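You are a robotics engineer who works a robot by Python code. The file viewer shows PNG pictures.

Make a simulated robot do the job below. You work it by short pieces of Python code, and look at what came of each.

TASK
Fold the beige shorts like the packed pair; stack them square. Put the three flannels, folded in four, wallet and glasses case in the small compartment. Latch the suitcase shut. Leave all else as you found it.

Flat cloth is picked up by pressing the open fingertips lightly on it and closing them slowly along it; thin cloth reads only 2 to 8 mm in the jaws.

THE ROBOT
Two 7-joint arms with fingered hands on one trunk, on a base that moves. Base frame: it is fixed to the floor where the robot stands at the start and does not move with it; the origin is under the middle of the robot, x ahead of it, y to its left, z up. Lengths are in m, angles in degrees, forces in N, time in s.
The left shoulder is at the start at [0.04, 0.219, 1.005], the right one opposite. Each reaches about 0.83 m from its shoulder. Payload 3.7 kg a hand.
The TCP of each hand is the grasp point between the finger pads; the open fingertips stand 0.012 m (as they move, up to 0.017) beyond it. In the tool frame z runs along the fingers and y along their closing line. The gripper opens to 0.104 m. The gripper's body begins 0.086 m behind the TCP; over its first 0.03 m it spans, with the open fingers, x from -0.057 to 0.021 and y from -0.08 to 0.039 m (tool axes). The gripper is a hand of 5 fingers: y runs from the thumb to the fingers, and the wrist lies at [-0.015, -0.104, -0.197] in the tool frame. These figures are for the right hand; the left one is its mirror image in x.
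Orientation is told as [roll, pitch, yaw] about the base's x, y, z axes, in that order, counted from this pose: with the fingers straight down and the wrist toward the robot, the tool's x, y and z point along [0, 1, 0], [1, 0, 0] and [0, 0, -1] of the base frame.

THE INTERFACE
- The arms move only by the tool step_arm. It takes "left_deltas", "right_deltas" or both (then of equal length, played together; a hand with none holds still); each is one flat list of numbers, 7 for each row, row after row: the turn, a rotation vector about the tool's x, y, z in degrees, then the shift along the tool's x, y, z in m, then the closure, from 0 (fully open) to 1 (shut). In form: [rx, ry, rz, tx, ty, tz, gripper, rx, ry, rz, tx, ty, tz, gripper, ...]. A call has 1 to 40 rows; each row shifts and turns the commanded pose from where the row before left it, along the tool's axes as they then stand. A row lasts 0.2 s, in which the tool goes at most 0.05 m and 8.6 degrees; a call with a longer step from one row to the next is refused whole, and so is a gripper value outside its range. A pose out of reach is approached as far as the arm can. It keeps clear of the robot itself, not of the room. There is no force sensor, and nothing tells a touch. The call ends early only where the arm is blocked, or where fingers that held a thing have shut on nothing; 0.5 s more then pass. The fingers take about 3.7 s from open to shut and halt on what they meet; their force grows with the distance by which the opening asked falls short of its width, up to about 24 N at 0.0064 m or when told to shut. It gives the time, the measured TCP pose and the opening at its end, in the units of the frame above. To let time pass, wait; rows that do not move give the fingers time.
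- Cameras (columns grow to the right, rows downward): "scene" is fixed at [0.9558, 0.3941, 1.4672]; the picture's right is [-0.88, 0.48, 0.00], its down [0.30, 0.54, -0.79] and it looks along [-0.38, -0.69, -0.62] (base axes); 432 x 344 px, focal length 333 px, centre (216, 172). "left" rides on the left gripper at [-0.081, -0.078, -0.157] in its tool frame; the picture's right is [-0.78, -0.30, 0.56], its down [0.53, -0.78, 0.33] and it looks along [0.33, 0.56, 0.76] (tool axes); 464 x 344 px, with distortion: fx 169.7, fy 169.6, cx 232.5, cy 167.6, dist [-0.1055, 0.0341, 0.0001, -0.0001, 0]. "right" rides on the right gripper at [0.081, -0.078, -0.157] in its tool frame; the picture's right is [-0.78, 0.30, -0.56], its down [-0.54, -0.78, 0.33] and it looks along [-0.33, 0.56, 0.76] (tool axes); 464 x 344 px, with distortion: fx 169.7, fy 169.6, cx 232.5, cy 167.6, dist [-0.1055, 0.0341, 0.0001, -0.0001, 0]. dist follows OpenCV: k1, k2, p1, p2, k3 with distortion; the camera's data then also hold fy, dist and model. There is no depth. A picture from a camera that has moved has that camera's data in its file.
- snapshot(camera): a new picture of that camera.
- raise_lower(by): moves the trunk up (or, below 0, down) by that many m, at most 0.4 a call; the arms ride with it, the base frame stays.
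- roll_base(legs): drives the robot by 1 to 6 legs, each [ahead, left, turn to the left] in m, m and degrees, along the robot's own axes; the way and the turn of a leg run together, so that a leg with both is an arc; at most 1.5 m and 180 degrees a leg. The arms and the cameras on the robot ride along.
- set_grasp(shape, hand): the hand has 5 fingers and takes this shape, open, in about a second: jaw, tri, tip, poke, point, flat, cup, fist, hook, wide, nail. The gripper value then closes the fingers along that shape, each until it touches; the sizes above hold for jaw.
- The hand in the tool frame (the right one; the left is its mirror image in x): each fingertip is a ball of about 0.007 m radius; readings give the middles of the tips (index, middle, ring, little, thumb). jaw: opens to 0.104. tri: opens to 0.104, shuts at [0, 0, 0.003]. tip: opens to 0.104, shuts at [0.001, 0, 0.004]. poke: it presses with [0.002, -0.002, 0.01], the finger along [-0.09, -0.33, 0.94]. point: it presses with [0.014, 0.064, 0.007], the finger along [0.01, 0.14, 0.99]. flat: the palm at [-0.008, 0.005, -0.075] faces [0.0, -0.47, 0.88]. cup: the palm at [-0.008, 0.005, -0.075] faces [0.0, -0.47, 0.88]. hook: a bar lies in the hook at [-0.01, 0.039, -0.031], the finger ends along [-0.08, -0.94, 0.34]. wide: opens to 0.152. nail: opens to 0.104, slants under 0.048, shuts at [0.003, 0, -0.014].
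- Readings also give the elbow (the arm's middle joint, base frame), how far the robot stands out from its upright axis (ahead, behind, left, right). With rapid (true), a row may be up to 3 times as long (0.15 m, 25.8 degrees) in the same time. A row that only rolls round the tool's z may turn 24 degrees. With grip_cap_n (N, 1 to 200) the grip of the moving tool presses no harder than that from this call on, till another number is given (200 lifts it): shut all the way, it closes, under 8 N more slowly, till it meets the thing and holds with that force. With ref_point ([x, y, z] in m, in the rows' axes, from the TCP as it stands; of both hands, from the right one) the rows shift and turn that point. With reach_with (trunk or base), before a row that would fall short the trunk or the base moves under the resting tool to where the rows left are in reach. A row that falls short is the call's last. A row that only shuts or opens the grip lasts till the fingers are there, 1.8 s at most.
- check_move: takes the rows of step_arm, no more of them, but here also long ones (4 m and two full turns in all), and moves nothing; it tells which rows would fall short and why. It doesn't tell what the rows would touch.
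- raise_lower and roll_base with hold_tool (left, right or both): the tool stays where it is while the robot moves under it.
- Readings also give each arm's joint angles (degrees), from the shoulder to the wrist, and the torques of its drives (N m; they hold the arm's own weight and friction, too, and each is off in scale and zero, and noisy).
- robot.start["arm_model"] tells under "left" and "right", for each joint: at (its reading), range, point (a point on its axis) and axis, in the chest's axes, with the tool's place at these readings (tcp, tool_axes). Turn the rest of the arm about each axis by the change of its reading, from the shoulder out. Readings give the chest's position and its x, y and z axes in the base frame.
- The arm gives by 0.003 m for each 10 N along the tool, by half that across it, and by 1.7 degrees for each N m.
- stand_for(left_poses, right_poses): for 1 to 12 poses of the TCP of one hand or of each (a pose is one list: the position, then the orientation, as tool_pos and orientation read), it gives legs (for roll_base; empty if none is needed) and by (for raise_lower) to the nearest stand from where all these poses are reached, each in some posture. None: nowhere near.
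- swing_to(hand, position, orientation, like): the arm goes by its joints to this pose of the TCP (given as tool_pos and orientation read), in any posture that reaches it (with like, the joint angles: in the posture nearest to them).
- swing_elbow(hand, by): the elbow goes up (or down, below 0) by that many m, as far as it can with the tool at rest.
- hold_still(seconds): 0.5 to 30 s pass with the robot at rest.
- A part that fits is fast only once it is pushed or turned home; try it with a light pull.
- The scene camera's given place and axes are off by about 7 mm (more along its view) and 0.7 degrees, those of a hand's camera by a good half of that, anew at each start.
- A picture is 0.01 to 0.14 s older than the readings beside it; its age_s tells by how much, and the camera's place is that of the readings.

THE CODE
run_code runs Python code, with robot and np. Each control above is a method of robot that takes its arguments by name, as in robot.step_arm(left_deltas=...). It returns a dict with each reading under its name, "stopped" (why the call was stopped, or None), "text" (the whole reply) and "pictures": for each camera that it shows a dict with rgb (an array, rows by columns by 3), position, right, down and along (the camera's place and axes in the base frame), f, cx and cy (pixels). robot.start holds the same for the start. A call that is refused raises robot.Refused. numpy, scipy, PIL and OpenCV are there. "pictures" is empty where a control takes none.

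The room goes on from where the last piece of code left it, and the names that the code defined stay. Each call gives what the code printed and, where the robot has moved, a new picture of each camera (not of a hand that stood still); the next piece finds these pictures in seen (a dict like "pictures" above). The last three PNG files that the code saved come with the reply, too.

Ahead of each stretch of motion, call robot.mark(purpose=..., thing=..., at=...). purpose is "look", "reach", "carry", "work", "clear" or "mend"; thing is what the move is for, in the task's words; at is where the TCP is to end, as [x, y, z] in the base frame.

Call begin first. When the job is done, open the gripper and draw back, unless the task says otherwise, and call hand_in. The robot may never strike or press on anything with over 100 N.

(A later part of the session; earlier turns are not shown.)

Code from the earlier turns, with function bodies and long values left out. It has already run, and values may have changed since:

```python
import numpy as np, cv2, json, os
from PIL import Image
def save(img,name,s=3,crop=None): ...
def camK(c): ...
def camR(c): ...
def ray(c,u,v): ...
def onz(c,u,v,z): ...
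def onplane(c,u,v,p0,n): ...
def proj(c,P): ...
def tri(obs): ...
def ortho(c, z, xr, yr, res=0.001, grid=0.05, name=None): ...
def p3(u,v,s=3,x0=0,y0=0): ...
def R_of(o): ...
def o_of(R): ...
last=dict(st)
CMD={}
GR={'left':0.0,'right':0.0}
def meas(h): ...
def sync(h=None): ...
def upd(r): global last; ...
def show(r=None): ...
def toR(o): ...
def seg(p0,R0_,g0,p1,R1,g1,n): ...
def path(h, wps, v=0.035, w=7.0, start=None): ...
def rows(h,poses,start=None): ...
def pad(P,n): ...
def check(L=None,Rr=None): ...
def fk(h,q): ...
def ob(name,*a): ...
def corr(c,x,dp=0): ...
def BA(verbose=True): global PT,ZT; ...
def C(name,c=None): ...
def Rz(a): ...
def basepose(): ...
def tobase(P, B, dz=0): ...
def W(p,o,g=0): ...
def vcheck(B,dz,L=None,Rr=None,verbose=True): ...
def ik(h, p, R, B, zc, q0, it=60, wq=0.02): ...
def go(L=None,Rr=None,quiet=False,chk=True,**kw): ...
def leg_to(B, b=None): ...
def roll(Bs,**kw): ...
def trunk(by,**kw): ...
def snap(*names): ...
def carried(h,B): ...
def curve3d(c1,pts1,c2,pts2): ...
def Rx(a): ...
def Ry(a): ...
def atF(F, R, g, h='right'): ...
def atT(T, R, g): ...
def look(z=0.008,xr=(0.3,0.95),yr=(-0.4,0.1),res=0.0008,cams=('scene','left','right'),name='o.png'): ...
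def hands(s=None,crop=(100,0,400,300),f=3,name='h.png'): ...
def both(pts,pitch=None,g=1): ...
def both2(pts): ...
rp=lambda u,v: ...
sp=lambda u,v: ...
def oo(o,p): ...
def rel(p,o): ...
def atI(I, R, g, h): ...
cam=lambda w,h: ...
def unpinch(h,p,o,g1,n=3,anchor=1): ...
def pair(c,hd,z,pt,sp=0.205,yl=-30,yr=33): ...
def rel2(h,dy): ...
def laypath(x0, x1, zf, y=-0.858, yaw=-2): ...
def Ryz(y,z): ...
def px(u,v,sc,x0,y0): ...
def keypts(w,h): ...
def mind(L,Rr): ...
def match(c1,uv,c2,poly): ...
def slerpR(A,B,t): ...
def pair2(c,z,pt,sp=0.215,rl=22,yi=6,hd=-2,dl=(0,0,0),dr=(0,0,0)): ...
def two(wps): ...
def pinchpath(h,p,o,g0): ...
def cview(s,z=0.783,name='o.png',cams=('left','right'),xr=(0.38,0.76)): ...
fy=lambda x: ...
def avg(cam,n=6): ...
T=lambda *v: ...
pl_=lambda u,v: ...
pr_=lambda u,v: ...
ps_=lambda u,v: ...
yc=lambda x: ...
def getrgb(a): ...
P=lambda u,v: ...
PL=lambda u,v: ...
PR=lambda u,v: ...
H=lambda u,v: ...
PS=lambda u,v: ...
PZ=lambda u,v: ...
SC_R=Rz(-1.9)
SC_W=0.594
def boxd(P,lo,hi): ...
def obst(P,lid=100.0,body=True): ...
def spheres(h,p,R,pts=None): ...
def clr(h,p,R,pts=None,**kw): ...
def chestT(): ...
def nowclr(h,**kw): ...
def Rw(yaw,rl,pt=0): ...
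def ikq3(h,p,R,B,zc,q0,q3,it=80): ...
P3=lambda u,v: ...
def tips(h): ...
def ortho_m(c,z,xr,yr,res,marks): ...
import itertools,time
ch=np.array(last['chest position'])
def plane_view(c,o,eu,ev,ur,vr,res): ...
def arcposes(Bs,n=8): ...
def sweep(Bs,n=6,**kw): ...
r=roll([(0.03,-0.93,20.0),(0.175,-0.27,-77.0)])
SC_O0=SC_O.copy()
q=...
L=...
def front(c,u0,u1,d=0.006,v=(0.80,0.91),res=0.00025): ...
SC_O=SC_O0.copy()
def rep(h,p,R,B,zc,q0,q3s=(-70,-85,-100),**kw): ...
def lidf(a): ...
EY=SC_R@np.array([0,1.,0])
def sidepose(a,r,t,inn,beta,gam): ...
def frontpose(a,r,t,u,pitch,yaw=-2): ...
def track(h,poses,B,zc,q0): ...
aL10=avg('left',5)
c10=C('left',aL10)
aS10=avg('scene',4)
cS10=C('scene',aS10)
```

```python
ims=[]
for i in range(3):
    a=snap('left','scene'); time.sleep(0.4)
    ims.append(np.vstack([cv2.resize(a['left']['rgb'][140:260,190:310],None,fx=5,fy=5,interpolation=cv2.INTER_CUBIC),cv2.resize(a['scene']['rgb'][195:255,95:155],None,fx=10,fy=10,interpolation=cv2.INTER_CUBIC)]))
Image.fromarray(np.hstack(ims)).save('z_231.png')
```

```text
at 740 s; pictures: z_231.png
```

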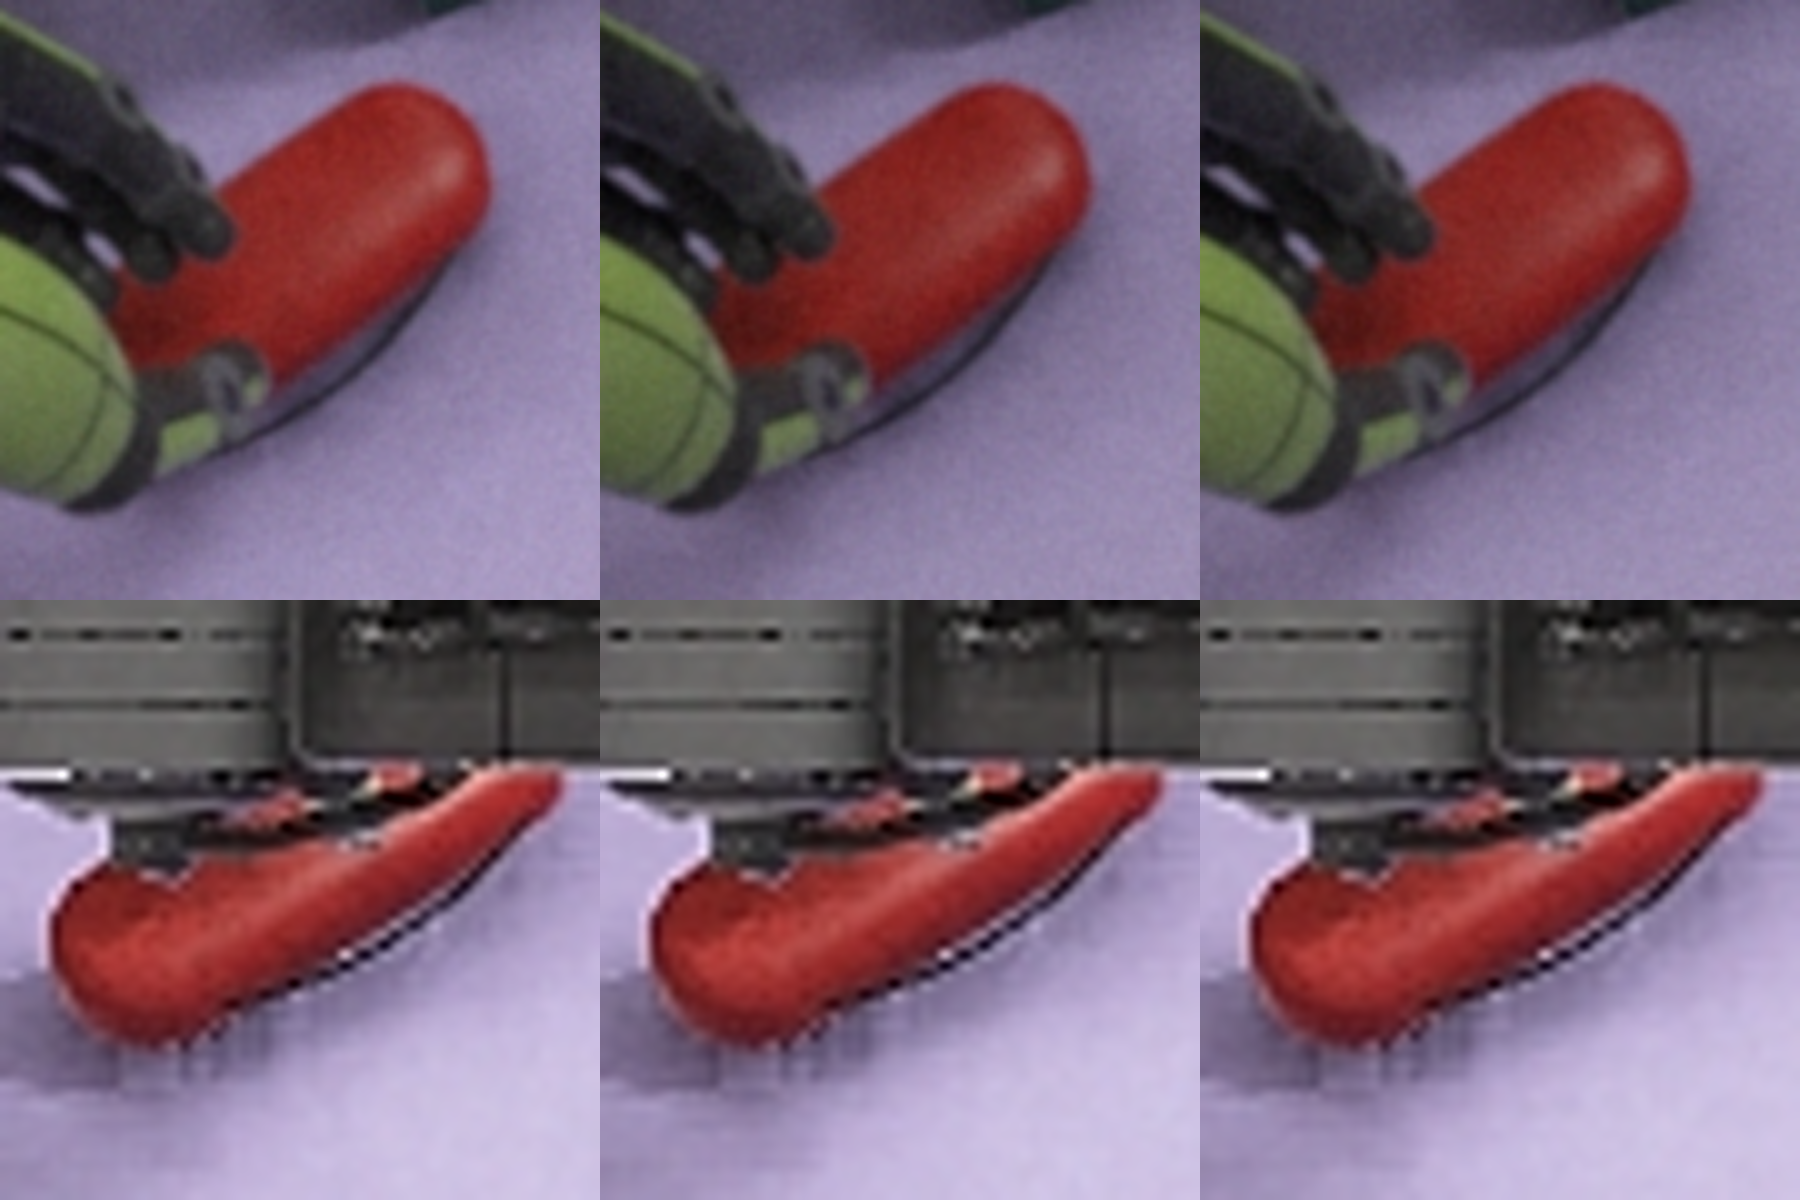

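```python
robot.mark(purpose='mend',thing='glasses case',at=[0.845,-0.309,0.78])
Rc2=Rw(-74,0,0); pc2=np.array([0.845,-0.308,0.7795])
SC_O=SC_O0+np.array([0.008,0.002,0])
print(clr('left',pc2,Rc2))
L=path('left',[((0.846,-0.305,0.838),Rc2,0.1,4),((0.846,-0.305,0.838),Rc2,0.08,1)])
t=check(L+path('left',[(pc2,Rc2,0.08,3)],start=L[-1]),None)
go(L)
aL11=avg('left',4); c11=C('left',aL11)
save(aL11['rgb'],'z_232.png',4,(130,80,360,300))
Image.fromarray(ortho_m(c11,0.787,(0.72,0.96),(-0.42,-0.20),0.0004,tips('left'))).save('o_232.png')
```

```text
{'lid': (0.051, 'palm'), 'wall': (0.204, 'palm'), 'body': (0.074, 'palm'), 'z': (0.819, 'thumbbase')}
every row is in reach
left fingertips at the last pose, as now bent (base frame): [[0.844, -0.326, 0.775], [0.861, -0.324, 0.775], [0.876, -0.319, 0.779], [0.892, -0.316, 0.791], [0.84, -0.292, 0.776]]
t 742.0 stopped: None
left [ 0.8458 -0.3054  0.8383] [-0.2, -0.3, -74.0] w 0.0914 q [83.9, 128.7, -83.5, 94.3, 115.2, -60.3, -36.5] elb [0.6039, -0.0169, 1.0268]
right [-0.0328 -0.7688  0.9987] [-0.2, -25.2, -71.4] w 0.0739 q [72.3, 84.0, -41.3, 130.5, 67.7, -67.7, 43.7] elb [-0.331, -0.47, 1.0048]
base [0.1697, -0.2645, -76.9] chest [0.169, -0.2616, 1.0047] [-0.242, 0.229]
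left err [-0.0002 -0.0004  0.0003] tips [[-0.0062, 0.0551, 0.0044], [0.0116, 0.0536, 0.0035], [0.0276, 0.0548, -0.0003], [0.0431, 0.0527, -0.0173], [-0.0009, -0.0552, 0.0016]] tq [-2.28, 1.89, 6.76, 0.1, 0.41, 0.62, 0.1]
at 742 s; pictures: scene, left, z_232.png, o_232.png
```

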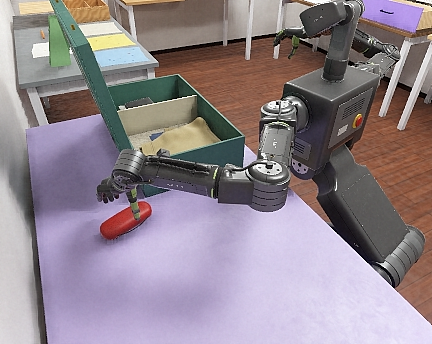

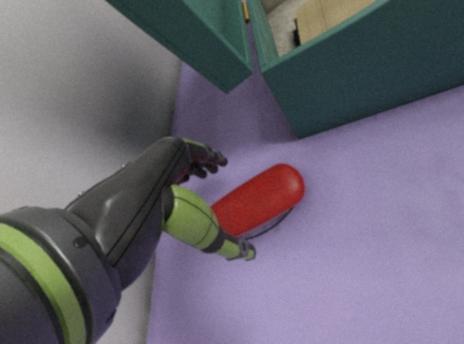

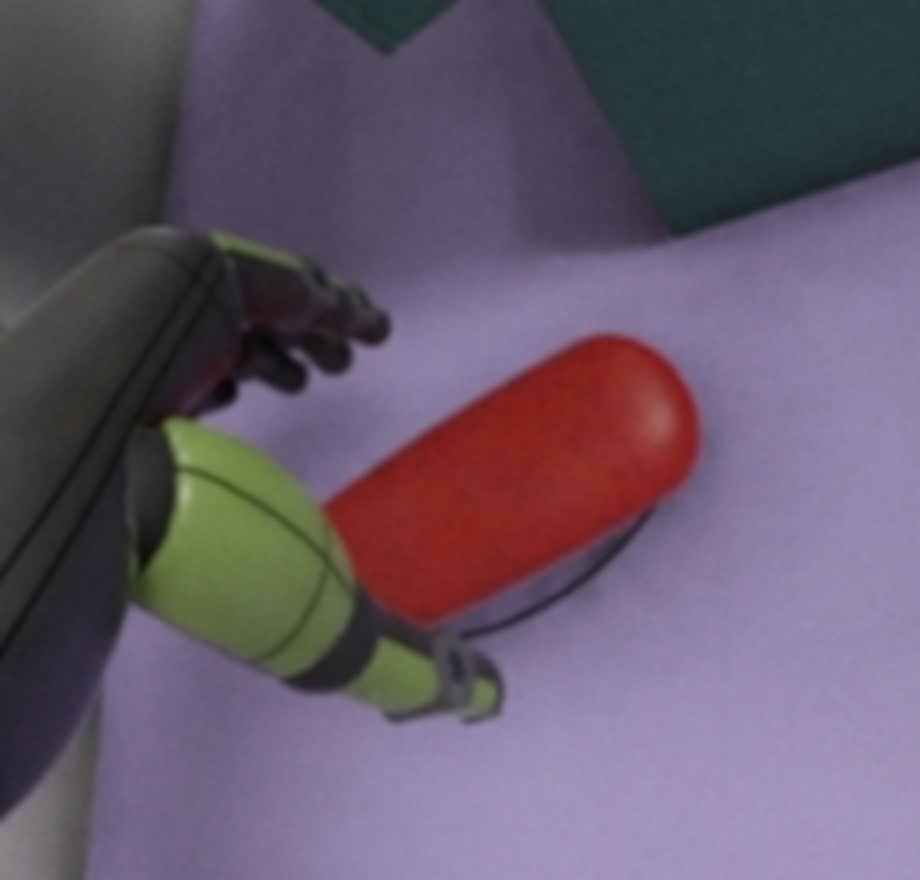

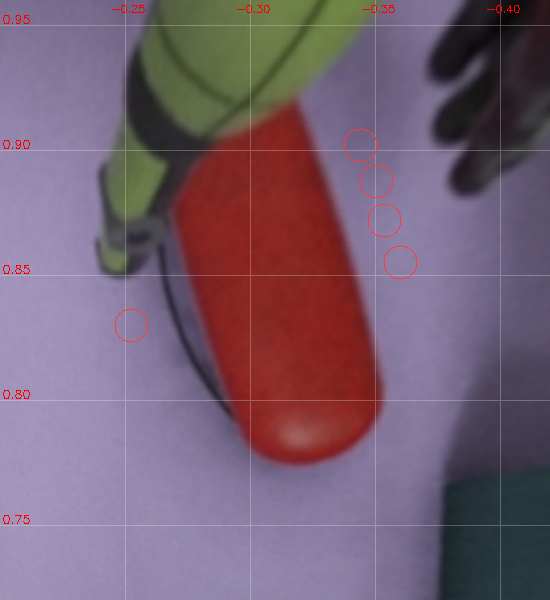

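```python
pc2=np.array([0.845,-0.308,0.7795])
L=path('left',[((0.8455,-0.307,0.795),Rc2,0.08,2),(pc2,Rc2,0.1,2),(pc2,Rc2,0.35,1),(pc2,Rc2,0.56,1),(pc2,Rc2,0.56,1)])
go(L,grip_cap_n=12)
a1=snap('left','scene')
L=path('left',[(pc2+[0,0,0.01],Rc2,0.56,2),(pc2+[-0.005,0.012,0.035],Rc2,0.56,2)])
go(L)
a2=snap('left','scene')
Image.fromarray(np.hstack([np.vstack([cv2.resize(a['left']['rgb'][120:280,170:350],None,fx=4,fy=4,interpolation=cv2.INTER_CUBIC),cv2.resize(a['scene']['rgb'][180:255,80:170],None,fx=8,fy=8,interpolation=cv2.INTER_CUBIC)]) for a in (a1,a2)])).save('z_233.png')
```

```text
t 744.5 stopped: None
left [ 0.8447 -0.308   0.78  ] [0.0, 0.0, -74.0] w 0.0653 q [86.8, 128.1, -94.4, 95.1, 113.8, -52.1, -39.2] elb [0.6061, -0.0181, 1.0141]
right [-0.0327 -0.7688  0.9988] [-0.2, -25.2, -71.4] w 0.0739 q [72.3, 84.0, -41.3, 130.5, 67.7, -67.7, 43.7] elb [-0.331, -0.47, 1.0048]
base [0.1697, -0.2645, -76.9] chest [0.1691, -0.2616, 1.0047] [-0.242, 0.229]
left err [-0.0003  0.      0.0005] tips [[-0.0061, 0.0413, 0.0045], [0.0098, 0.0413, 0.0039], [0.0278, 0.0401, -0.0001], [0.0426, 0.038, -0.0124], [-0.0009, -0.039, 0.0031]] tq [-2.2, 1.04, 7.05, 0.08, 0.45, 0.71, 0.14]
t 745.8 stopped: None
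left [ 0.8397 -0.2964  0.8148] [0.1, 0.0, -74.0] w 0.0653 q [85.0, 130.5, -87.9, 96.2, 114.8, -57.1, -38.2] elb [0.596, -0.0099, 1.023]
right [-0.0329 -0.7689  0.9987] [-0.2, -25.2, -71.4] w 0.0739 q [72.3, 84.0, -41.3, 130.5, 67.7, -67.7, 43.7] elb [-0.331, -0.47, 1.0048]
base [0.1697, -0.2645, -76.9] chest [0.169, -0.2615, 1.0047] [-0.242, 0.229]
left err [-0.0003 -0.0004  0.0003] tips [[-0.0061, 0.0413, 0.0045], [0.0098, 0.0413, 0.0039], [0.0269, 0.0399, -0.0006], [0.0426, 0.038, -0.0124], [-0.0009, -0.039, 0.0031]] tq [-3.32, 1.46, 7.38, -0.38, 0.57, 0.63, 0.08]
at 746 s; pictures: scene, left, z_233.png
```

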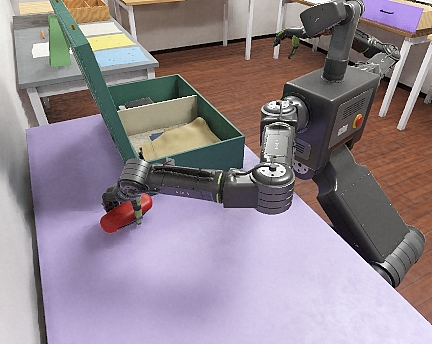

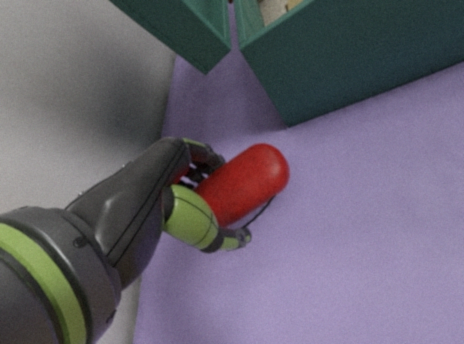

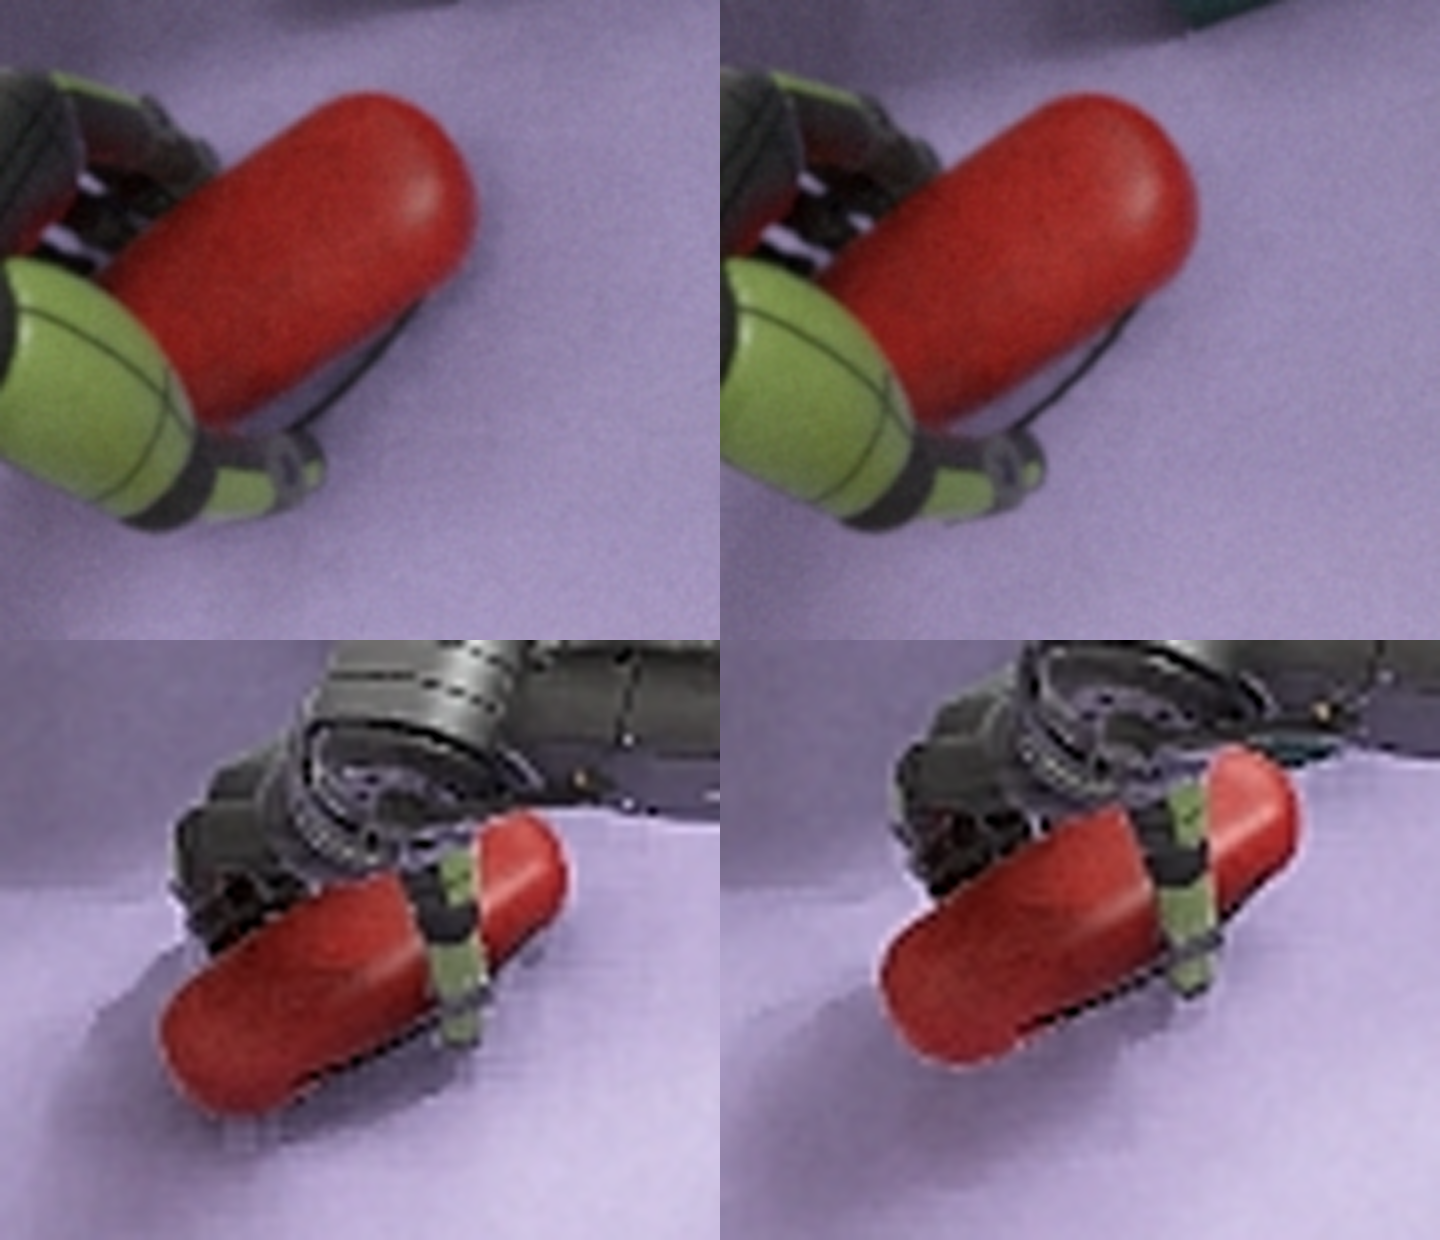

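```python
robot.mark(purpose='carry',thing='glasses case',at=[0.47,-0.865,0.80])
r=trunk(0.135); show(r); print(nowclr('left'), r['left_fingertips'])
a3=snap('left','scene')
Image.fromarray(np.hstack([cv2.resize(a['left']['rgb'][120:280,170:350],None,fx=4,fy=4,interpolation=cv2.INTER_CUBIC) for a in (a2,a3)])).save('z_234.png')
g_=0.56
L=path('left',[((0.73,-0.285,0.955),Rw(-72,0,0),g_,4),((0.62,-0.40,0.955),Rw(-68,0,0),g_,5),((0.57,-0.62,0.955),Rw(-60,0,0),g_,7)])
def casepts(p,R): return np.array([p+R@np.array([x,y,z]) for x in (-0.075,-0.03,0.03,0.088) for y in (-0.035,0.035) for z in (0.015,-0.035)])
q=last['left_joint angles']; ch=last['chest position']
for p,R,g in L[1::2]:
    q,e,pts=ikq3('left',p,R,(ch[0],ch[1],basepose()[2]),ch[2],q,-85); c=clr('left',p,R,pts); o=obst(casepts(p,R)); print(p.round(3),round(e,4),q.round(0),c['lid'],'case',o['lid'].min().round(3),o['body'].min().round(3),pts[3].round(2))
t=check(L,None)
```

```text
t 748.0 stopped: None
left [ 0.8396 -0.2961  0.9485] [0.1, 0.1, -74.0] w 0.0653 q [84.7, 130.6, -88.0, 96.2, 115.0, -57.0, -38.4] elb [0.596, -0.0101, 1.1579]
right [-0.0327 -0.7686  1.1326] [-0.2, -25.2, -71.4] w 0.0739 q [72.3, 84.1, -41.4, 130.7, 67.7, -67.6, 43.8] elb [-0.3311, -0.469, 1.14]
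base [0.1697, -0.2645, -76.9] chest [0.1692, -0.262, 1.1391] [-0.377, 0.094]
{'lid': (0.047, 'palm'), 'wall': (0.21, 'palm'), 'body': (0.15, 'palm'), 'z': (0.989, 'thumbbase')} [[-0.0061, 0.0413, 0.0045], [0.0098, 0.0413, 0.0039], [0.0269, 0.0399, -0.0006], [0.0426, 0.038, -0.0124], [-0.0009, -0.039, 0.0031]]
[ 0.785 -0.291  0.952] 0.0223 [ 40. 141. -85. 111. 163. -29. -71.] (0.051, 'palm') case 0.053 0.057 [ 0.57 -0.06  1.32]
[ 0.73  -0.285  0.955] 0.1054 [ 34. 146. -85. 122. 163. -24. -81.] (0.072, 'palm') case 0.076 0.061 [ 0.55 -0.07  1.35]
[ 0.686 -0.331  0.955] 0.0 [ 78. 145. -85. 135.  99. -45.  -5.] (0.06, 'palm') case 0.05 0.044 [0.53 0.03 1.19]
[ 0.642 -0.377  0.955] 0.0158 [ 86. 137. -85. 143.  82. -54.  19.] (0.09, 'palm') case 0.042 0.044 [0.57 0.01 1.16]
[ 0.613 -0.431  0.955] 0.0611 [ 88. 123. -85. 143.  70. -62.  41.] (0.116, 'palm') case 0.069 0.044 [ 0.63 -0.04  1.15]
[ 0.599 -0.494  0.955] 0.018 [ 88. 104. -85. 143.  62. -70.  58.] (0.128, 'palm') case 0.081 0.044 [ 0.69 -0.12  1.14]
[ 0.584 -0.557  0.955] 0.0 [ 88.  88. -85. 138.  58. -77.  68.] (0.134, 'fore') case 0.093 0.044 [ 0.71 -0.21  1.14]
[ 0.57  -0.62   0.955] 0.0 [ 88.  74. -85. 128.  56. -81.  73.] (0.083, 'upper') case 0.106 0.044 [ 0.71 -0.29  1.14]
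left hand would fall short: row 9, 11 (row 9: joint 4 at its end (1 is at the shoulder); short by 0.03 m and 1.0 degrees; another posture of the arm reaches the last pose; with reach_with the robot looks for a place from which the rows are in reach)
left fingertips at the last pose, as now bent (base frame): [[0.586, -0.659, 0.952], [0.601, -0.651, 0.952], [0.615, -0.642, 0.956], [0.627, -0.632, 0.968], [0.551, -0.587, 0.953]]
at 748 s; pictures: scene, right, left, z_234.png
```

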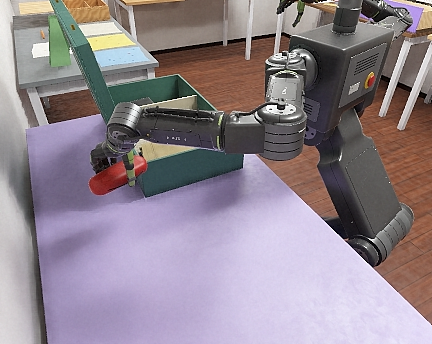

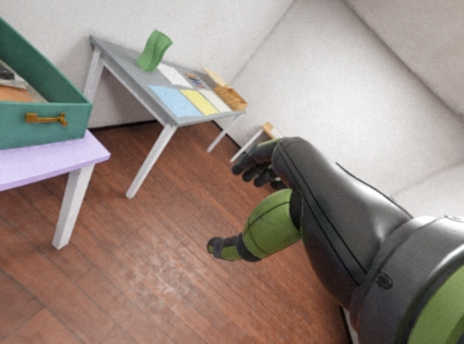

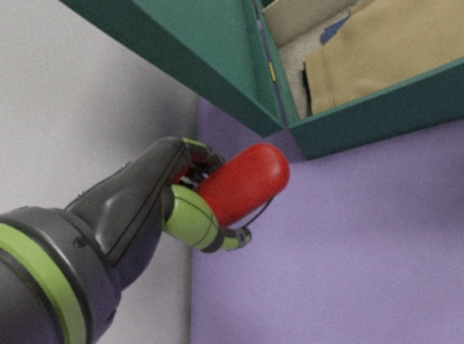

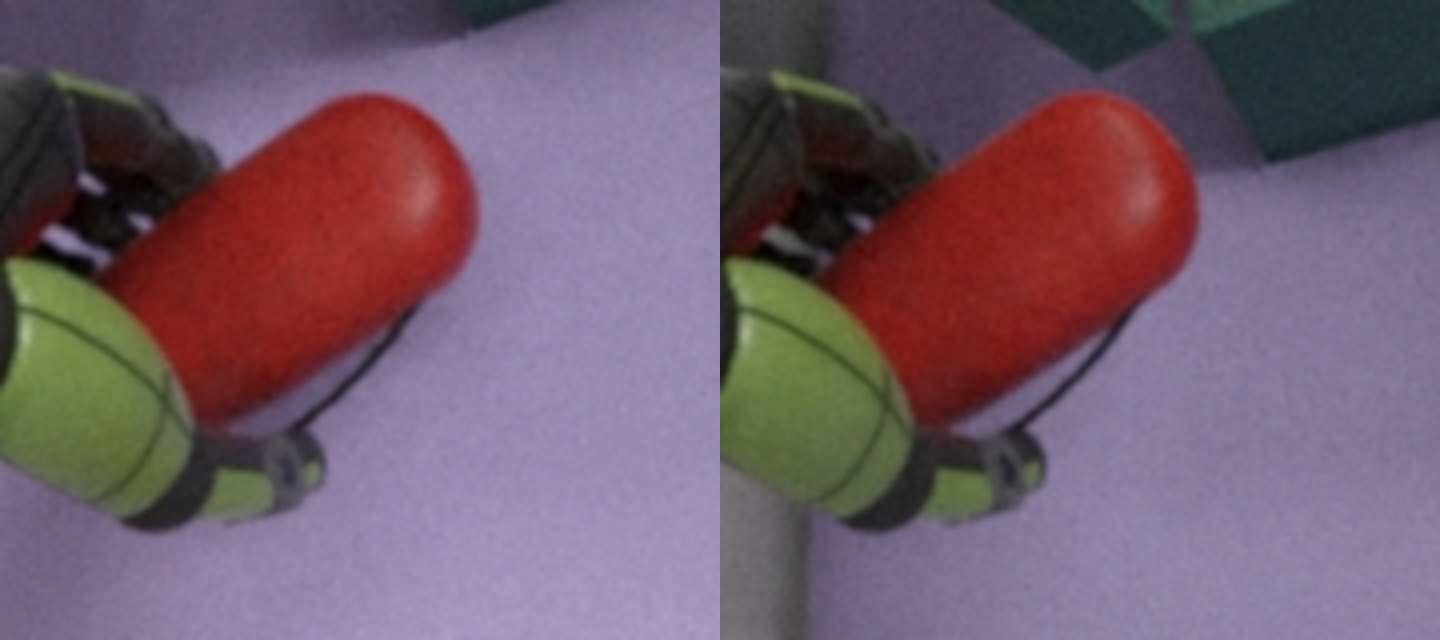

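```python
L=path('left',[((0.76,-0.285,0.955),Rw(-72,0,0),g_,3),((0.685,-0.335,0.957),Rw(-64,0,0),g_,4)])
BF=np.array([0.075,-0.69,-2.0])
q=last['left_joint angles']
for b in [basepose()]+arcposes([BF],5):
    q,e,pts=ik('left',L[-1][0],L[-1][1],b,ch[2],q); print(b.round(2),round(e,4),q.round(0),pts[3].round(2))
print(clr('left',*L[-1][:2]),obst(casepts(*L[-1][:2]))['lid'].min())
go(L)
r=roll(BF,hold_tool='left'); print(nowclr('left'),nowclr('right'))
a4=snap('left','scene','right'); hands(a4,(0,0,464,344),2,'h_235.png')
```

```text
[  0.17  -0.26 -76.9 ] 0.0 [ 79. 145. -84. 137.  91. -46.   7.] [0.53 0.03 1.19]
[  0.11  -0.33 -61.92] 0.0 [ 77. 125. -81. 121. 100. -48.  -7.] [0.48 0.   1.18]
[  0.06  -0.42 -46.94] 0.0 [ 71. 106. -73. 105. 108. -52. -23.] [ 0.44 -0.04  1.17]
[  0.04  -0.51 -31.96] 0.0 [ 60.  86. -55.  87. 108. -64. -36.] [ 0.4  -0.1   1.13]
[  0.05  -0.6  -16.98] 0.0 [ 65.  63. -46.  67.  98. -80. -48.] [ 0.37 -0.18  1.08]
[ 0.07 -0.69 -2.  ] 0.0 [ 75.  43. -46.  44.  91. -89. -64.] [ 0.37 -0.28  1.09]
{'lid': (0.061, 'palm'), 'wall': (0.362, 'palm'), 'body': (0.13, 'thumbbase'), 'z': (0.997, 'thumbbase')} 0.05638919590628049
t 750.3 stopped: None
left [ 0.686  -0.3355  0.958 ] [-0.1, 0.0, -64.2] w 0.064 q [73.1, 145.1, -83.4, 136.4, 93.7, -41.0, 6.1] elb [0.53, 0.0229, 1.215]
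right [-0.0336 -0.7689  1.1328] [-0.2, -25.2, -71.4] w 0.0739 q [72.2, 84.2, -41.4, 130.7, 67.6, -67.5, 43.8] elb [-0.3312, -0.4692, 1.1409]
base [0.1697, -0.2645, -76.9] chest [0.1685, -0.262, 1.1399] [-0.377, 0.094]
left err [ 0.001  -0.0005  0.001 ] tips [[-0.0061, 0.0413, 0.0045], [0.0098, 0.0413, 0.0039], [0.027, 0.041, 0.0005], [0.0426, 0.038, -0.0124], [-0.0003, -0.0385, 0.0033]] tq [-4.28, 2.6, 5.06, -1.49, -0.11, 0.92, 0.12]
t 761.5 stopped: None
left [ 0.68   -0.3167  0.9573] [-0.2, 0.1, -62.0] w 0.064 q [84.0, 45.6, -69.7, 43.0, 109.1, -82.4, -66.1] elb [0.355, -0.2582, 1.122]
right [ 0.5273 -1.0015  1.1327] [-0.2, -25.1, 5.4] w 0.0739 q [72.4, 84.2, -41.3, 130.8, 67.8, -67.7, 43.8] elb [0.1649, -1.2229, 1.1408]
base [0.081, -0.6924, -0.1] chest [0.081, -0.6894, 1.1397] [-0.377, 0.094]
{'lid': (0.077, 'palm'), 'wall': (0.367, 'palm'), 'body': (0.134, 'palm'), 'z': (0.997, 'thumbbase')} {'lid': (0.273, 'palm'), 'wall': (0.551, 'palm'), 'body': (0.254, 'thumbbase'), 'z': (1.083, 'upper')}
at 762 s; pictures: scene, right, left, h_235.png
```

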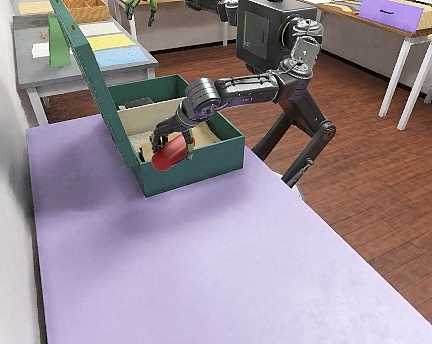

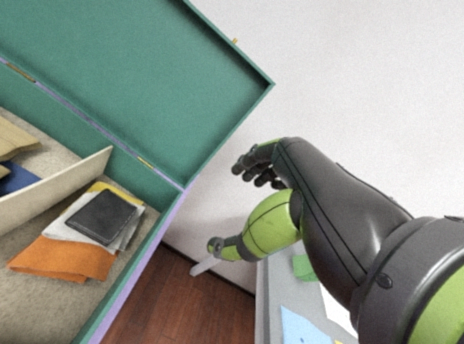

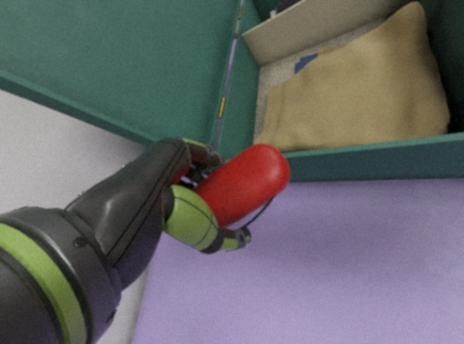

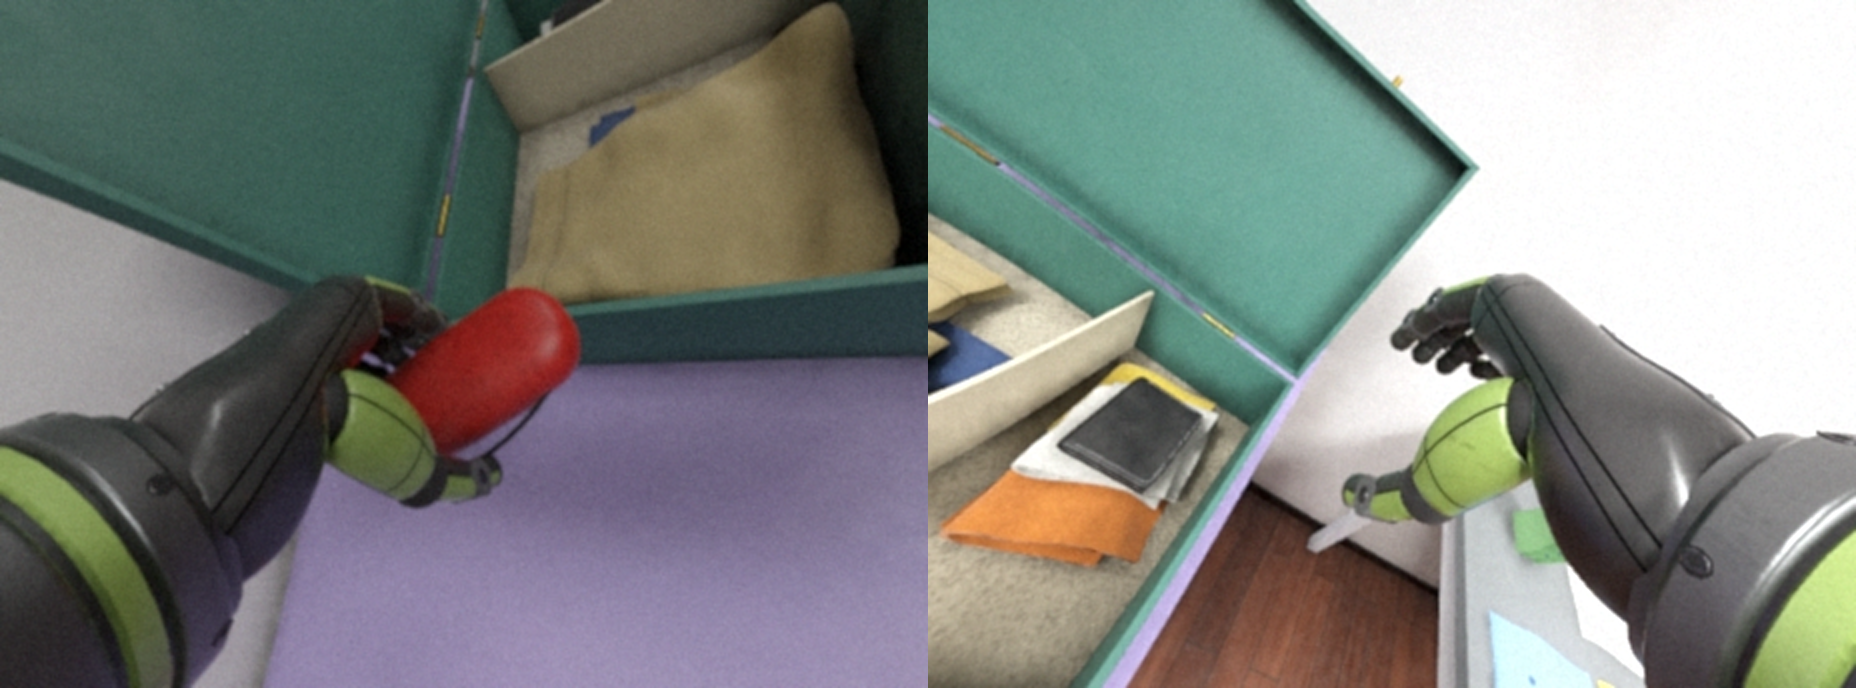

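```python
SC_O=SC_O0.copy()
L=path('left',[((0.60,-0.47,0.96),Rw(-45,0,0),g_,5),((0.52,-0.69,0.96),Rw(-18,0,2),g_,7),((0.478,-0.866,0.945),Rw(-2,0,6),g_,6)])
pR,RR_=sidepose(100,0.30,0.0,-0.11,25,0); print(pR,o_of(RR_))
Rr=path('right',[((0.64,-1.11,1.16),slerpR(CMD['right'][1],RR_,0.5),0.15,8),(pR,RR_,0.1,9)])
print(mind(L,Rr)[-6:]); t=check(L,Rr)
for p,R,g in Rr[5::3]+[Rr[-1]]: print(clr('right',p,R))
```

```text
[ 0.7917 -1.0943  1.1914] [ 85.7383   9.0548 -27.2376]
[(0.453, 0.489), (0.441, 0.479), (0.426, 0.472), (0.402, 0.469), (0.379, 0.469), (0.354, 0.46)]
every row is in reach
left fingertips at the last pose, as now bent (base frame): [[0.517, -0.874, 0.938], [0.517, -0.857, 0.938], [0.517, -0.84, 0.942], [0.518, -0.826, 0.954], [0.437, -0.865, 0.947]]
right fingertips at the last pose, as now bent (base frame): [[0.83, -1.11, 1.192], [0.828, -1.11, 1.175], [0.823, -1.113, 1.16], [0.817, -1.126, 1.145], [0.751, -1.071, 1.2]]
{'lid': (0.224, 'palm'), 'wall': (0.463, 'palm'), 'body': (0.296, 'thumbbase'), 'z': (1.166, 'thumbbase')}
{'lid': (0.221, 'palm'), 'wall': (0.417, 'palm'), 'body': (0.315, 'thumbbase'), 'z': (1.172, 'palm')}
{'lid': (0.19, 'thumbbase'), 'wall': (0.367, 'palm'), 'body': (0.318, 'thumbbase'), 'z': (1.159, 'palm')}
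{'lid': (0.156, 'thumbbase'), 'wall': (0.319, 'palm'), 'body': (0.32, 'palm'), 'z': (1.145, 'palm')}
{'lid': (0.137, 'thumbbase'), 'wall': (0.287, 'palm'), 'body': (0.309, 'palm'), 'z': (1.137, 'palm')}
at 762 s; pictures: scene
```

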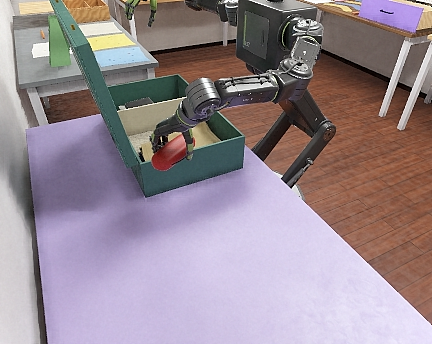

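```python
go(L,Rr); print(nowclr('left',body=False),nowclr('right'))
aL12=avg('left',4); c12=C('left',aL12); aR12=avg('right',4); c12R=C('right',aR12)
save(aL12['rgb'],'z_236.png',3); save(aR12['rgb'],'zr_236.png',3)
Image.fromarray(np.hstack([ortho_m(c12,z,(0.36,0.66),(-0.99,-0.74),0.0004,tips('left')) for z in (0.78,0.896)])).save('o_236.png')
```

```text
t 765.6 stopped: None
left [ 0.4773 -0.8673  0.9457] [0.3, 5.8, -2.1] w 0.0574 q [90.1, -11.6, -87.5, 88.9, 58.9, -96.6, 96.0] elb [0.426, -0.5552, 1.1421]
right [ 0.7917 -1.0973  1.1913] [85.8, 9.0, -27.3] w 0.0934 q [79.6, 46.5, -38.5, 42.1, 108.5, -51.3, 41.4] elb [0.344, -1.1311, 1.115]
base [0.0809, -0.6924, -0.1] chest [0.0815, -0.694, 1.1394] [-0.377, 0.094]
left err [-0.0007 -0.0013  0.0007] tips [[-0.0062, 0.0375, 0.004], [0.0108, 0.038, 0.0035], [0.0273, 0.0378, -0.0002], [0.043, 0.0388, -0.0122], [-0.0004, -0.0333, 0.0024]] tq [13.13, 0.06, 6.35, 0.46, -0.91, 0.04, 0.13]
right err [-0.     -0.003  -0.0001] tips [[0.0066, 0.0536, 0.0042], [-0.0111, 0.0531, 0.0039], [-0.0279, 0.0531, 0.001], [-0.0433, 0.0531, -0.0173], [0.0, -0.0543, 0.0031]] tq [16.45, 1.18, 3.94, 3.87, 0.63, 0.65, -0.14]
{'lid': (0.237, 'palm'), 'wall': (0.562, 'palm'), 'body': (0.099, 'thumbbase'), 'z': (0.99, 'thumbbase')} {'lid': (0.14, 'thumbbase'), 'wall': (0.287, 'palm'), 'body': (0.209, 'upper'), 'z': (1.055, 'upper')}
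at 766 s; pictures: scene, right, left, z_236.png, zr_236.png, o_236.png
```

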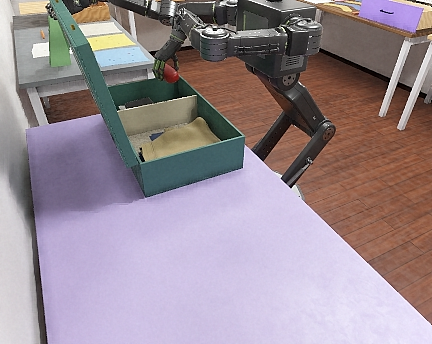

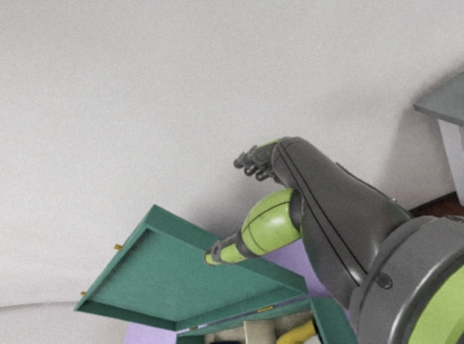

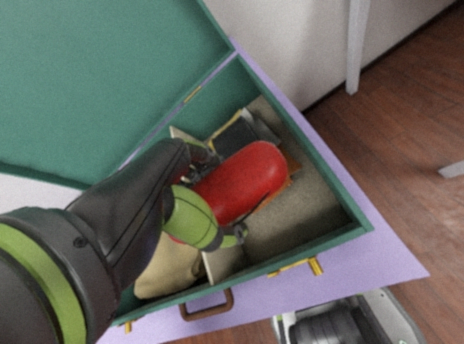

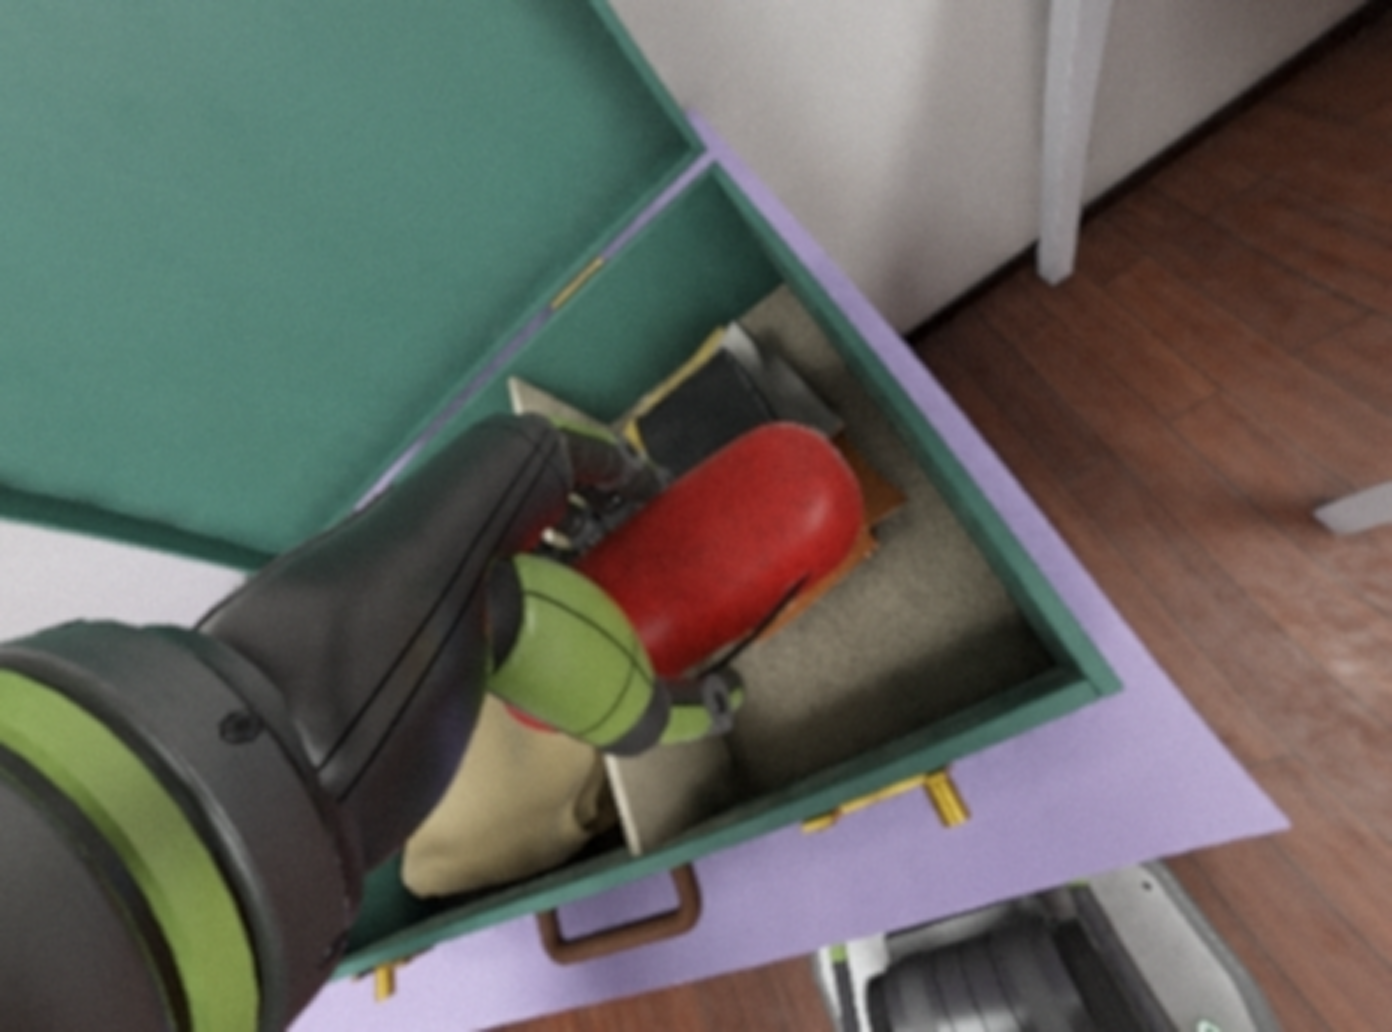

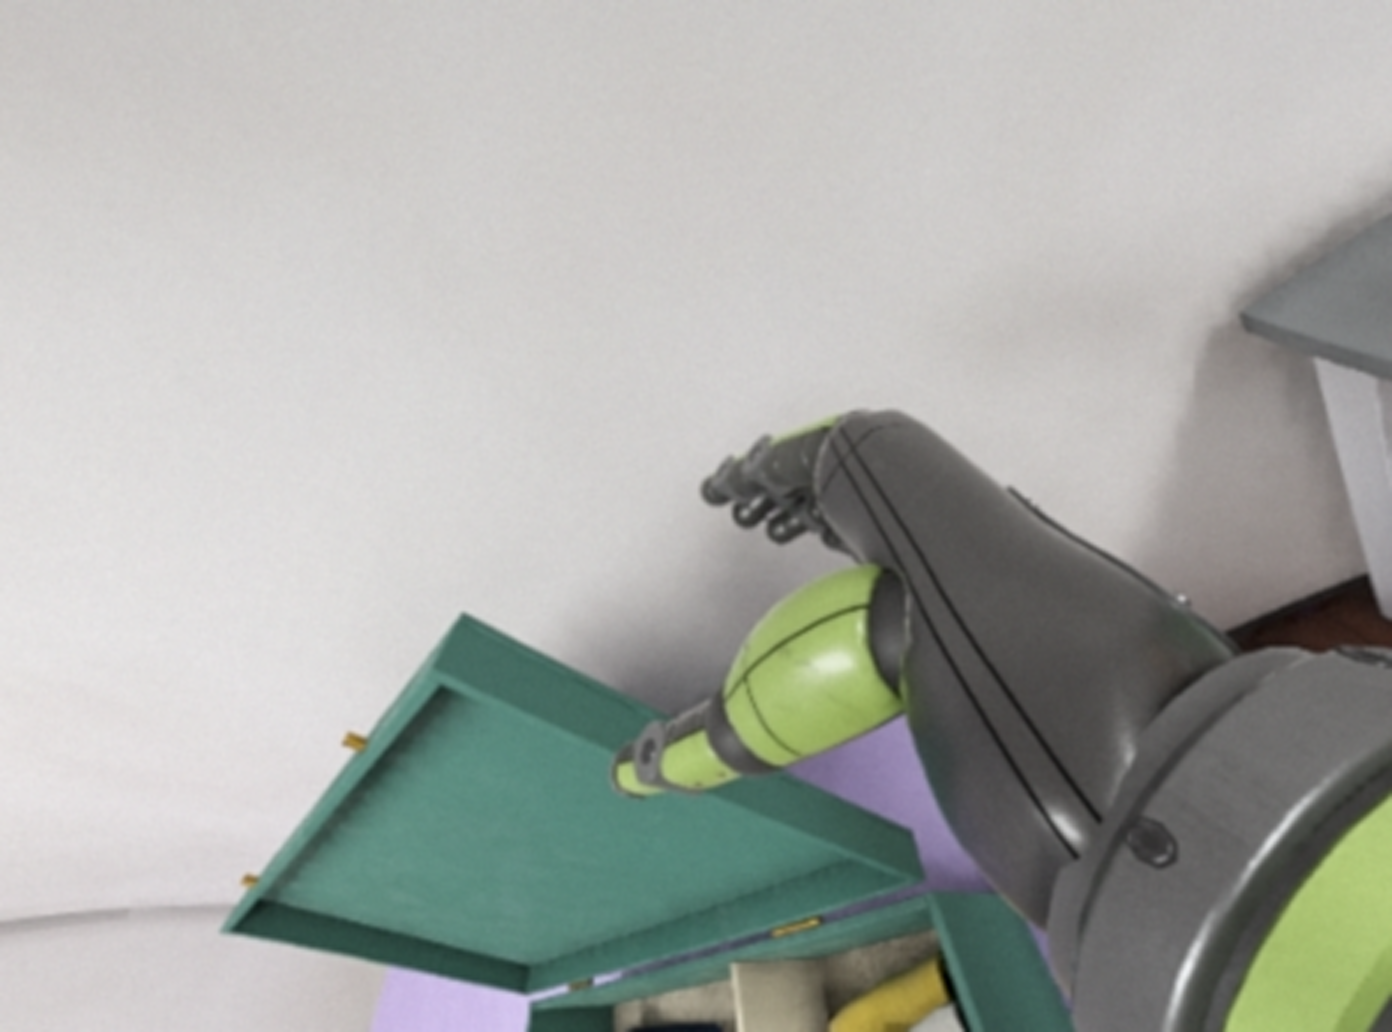

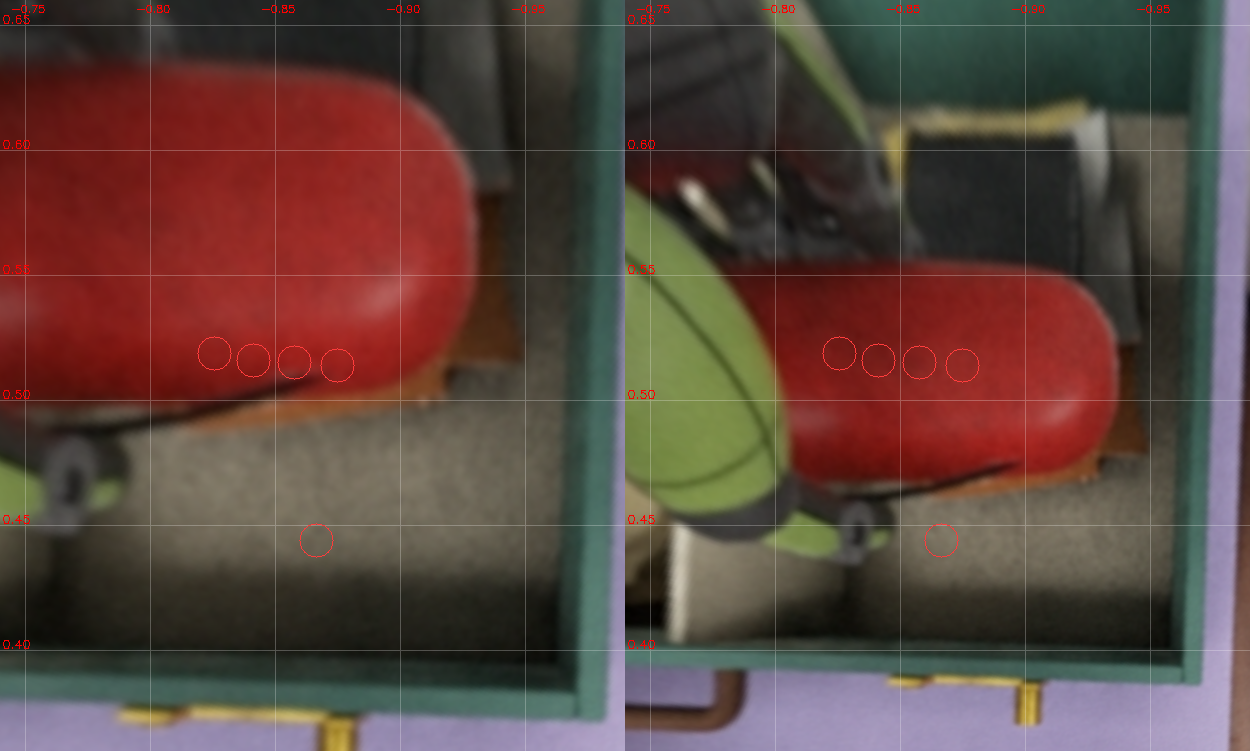

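```python
Rp2=Rw(-2,0,9); pp2=np.array([0.465,-0.866,0.80])
print(clr('left',pp2,Rp2,body=False))
L=path('left',[((0.469,-0.866,0.87),Rw(-2,0,8),g_,3),((0.466,-0.866,0.82),Rp2,g_,3),(pp2,Rp2,g_,2)])
go(L); print(nowclr('left',body=False))
a5=snap('left','scene'); save(a5['left']['rgb'],'z_237.png',4,(130,80,400,320)); save(a5['scene']['rgb'],'sc_237.png',8,(110,30,240,140))
```

```text
{'lid': (0.225, 'palm'), 'wall': (0.57, 'palm'), 'body': (0.006, 'thumbbase'), 'z': (0.846, 'thumbbase')}
t 768.4 stopped: None
left [ 0.4637 -0.8662  0.8006] [-0.2, 8.9, -2.1] w 0.0419 q [68.0, -11.2, -93.0, 84.6, 40.2, -91.3, 94.4] elb [0.404, -0.552, 1.0238]
right [ 0.792  -1.0961  1.1906] [85.8, 9.0, -27.2] w 0.0934 q [79.6, 46.4, -38.4, 41.8, 108.7, -51.5, 41.1] elb [0.345, -1.1308, 1.114]
base [0.081, -0.6924, -0.1] chest [0.0818, -0.6928, 1.1392] [-0.377, 0.094]
left err [-0.0013 -0.0002  0.0006] tips [[-0.0064, 0.0303, 0.0036], [0.0105, 0.0279, 0.0034], [0.027, 0.0328, 0.0003], [0.0419, 0.0362, -0.0122], [0.0, -0.0262, 0.0021]] tq [12.64, -3.13, 5.62, 2.06, -0.69, 0.01, 0.12]
{'lid': (0.226, 'palm'), 'wall': (0.572, 'palm'), 'body': (0.005, 'thumbbase'), 'z': (0.847, 'thumbbase')}
at 768 s; pictures: scene, left, z_237.png, sc_237.png
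```

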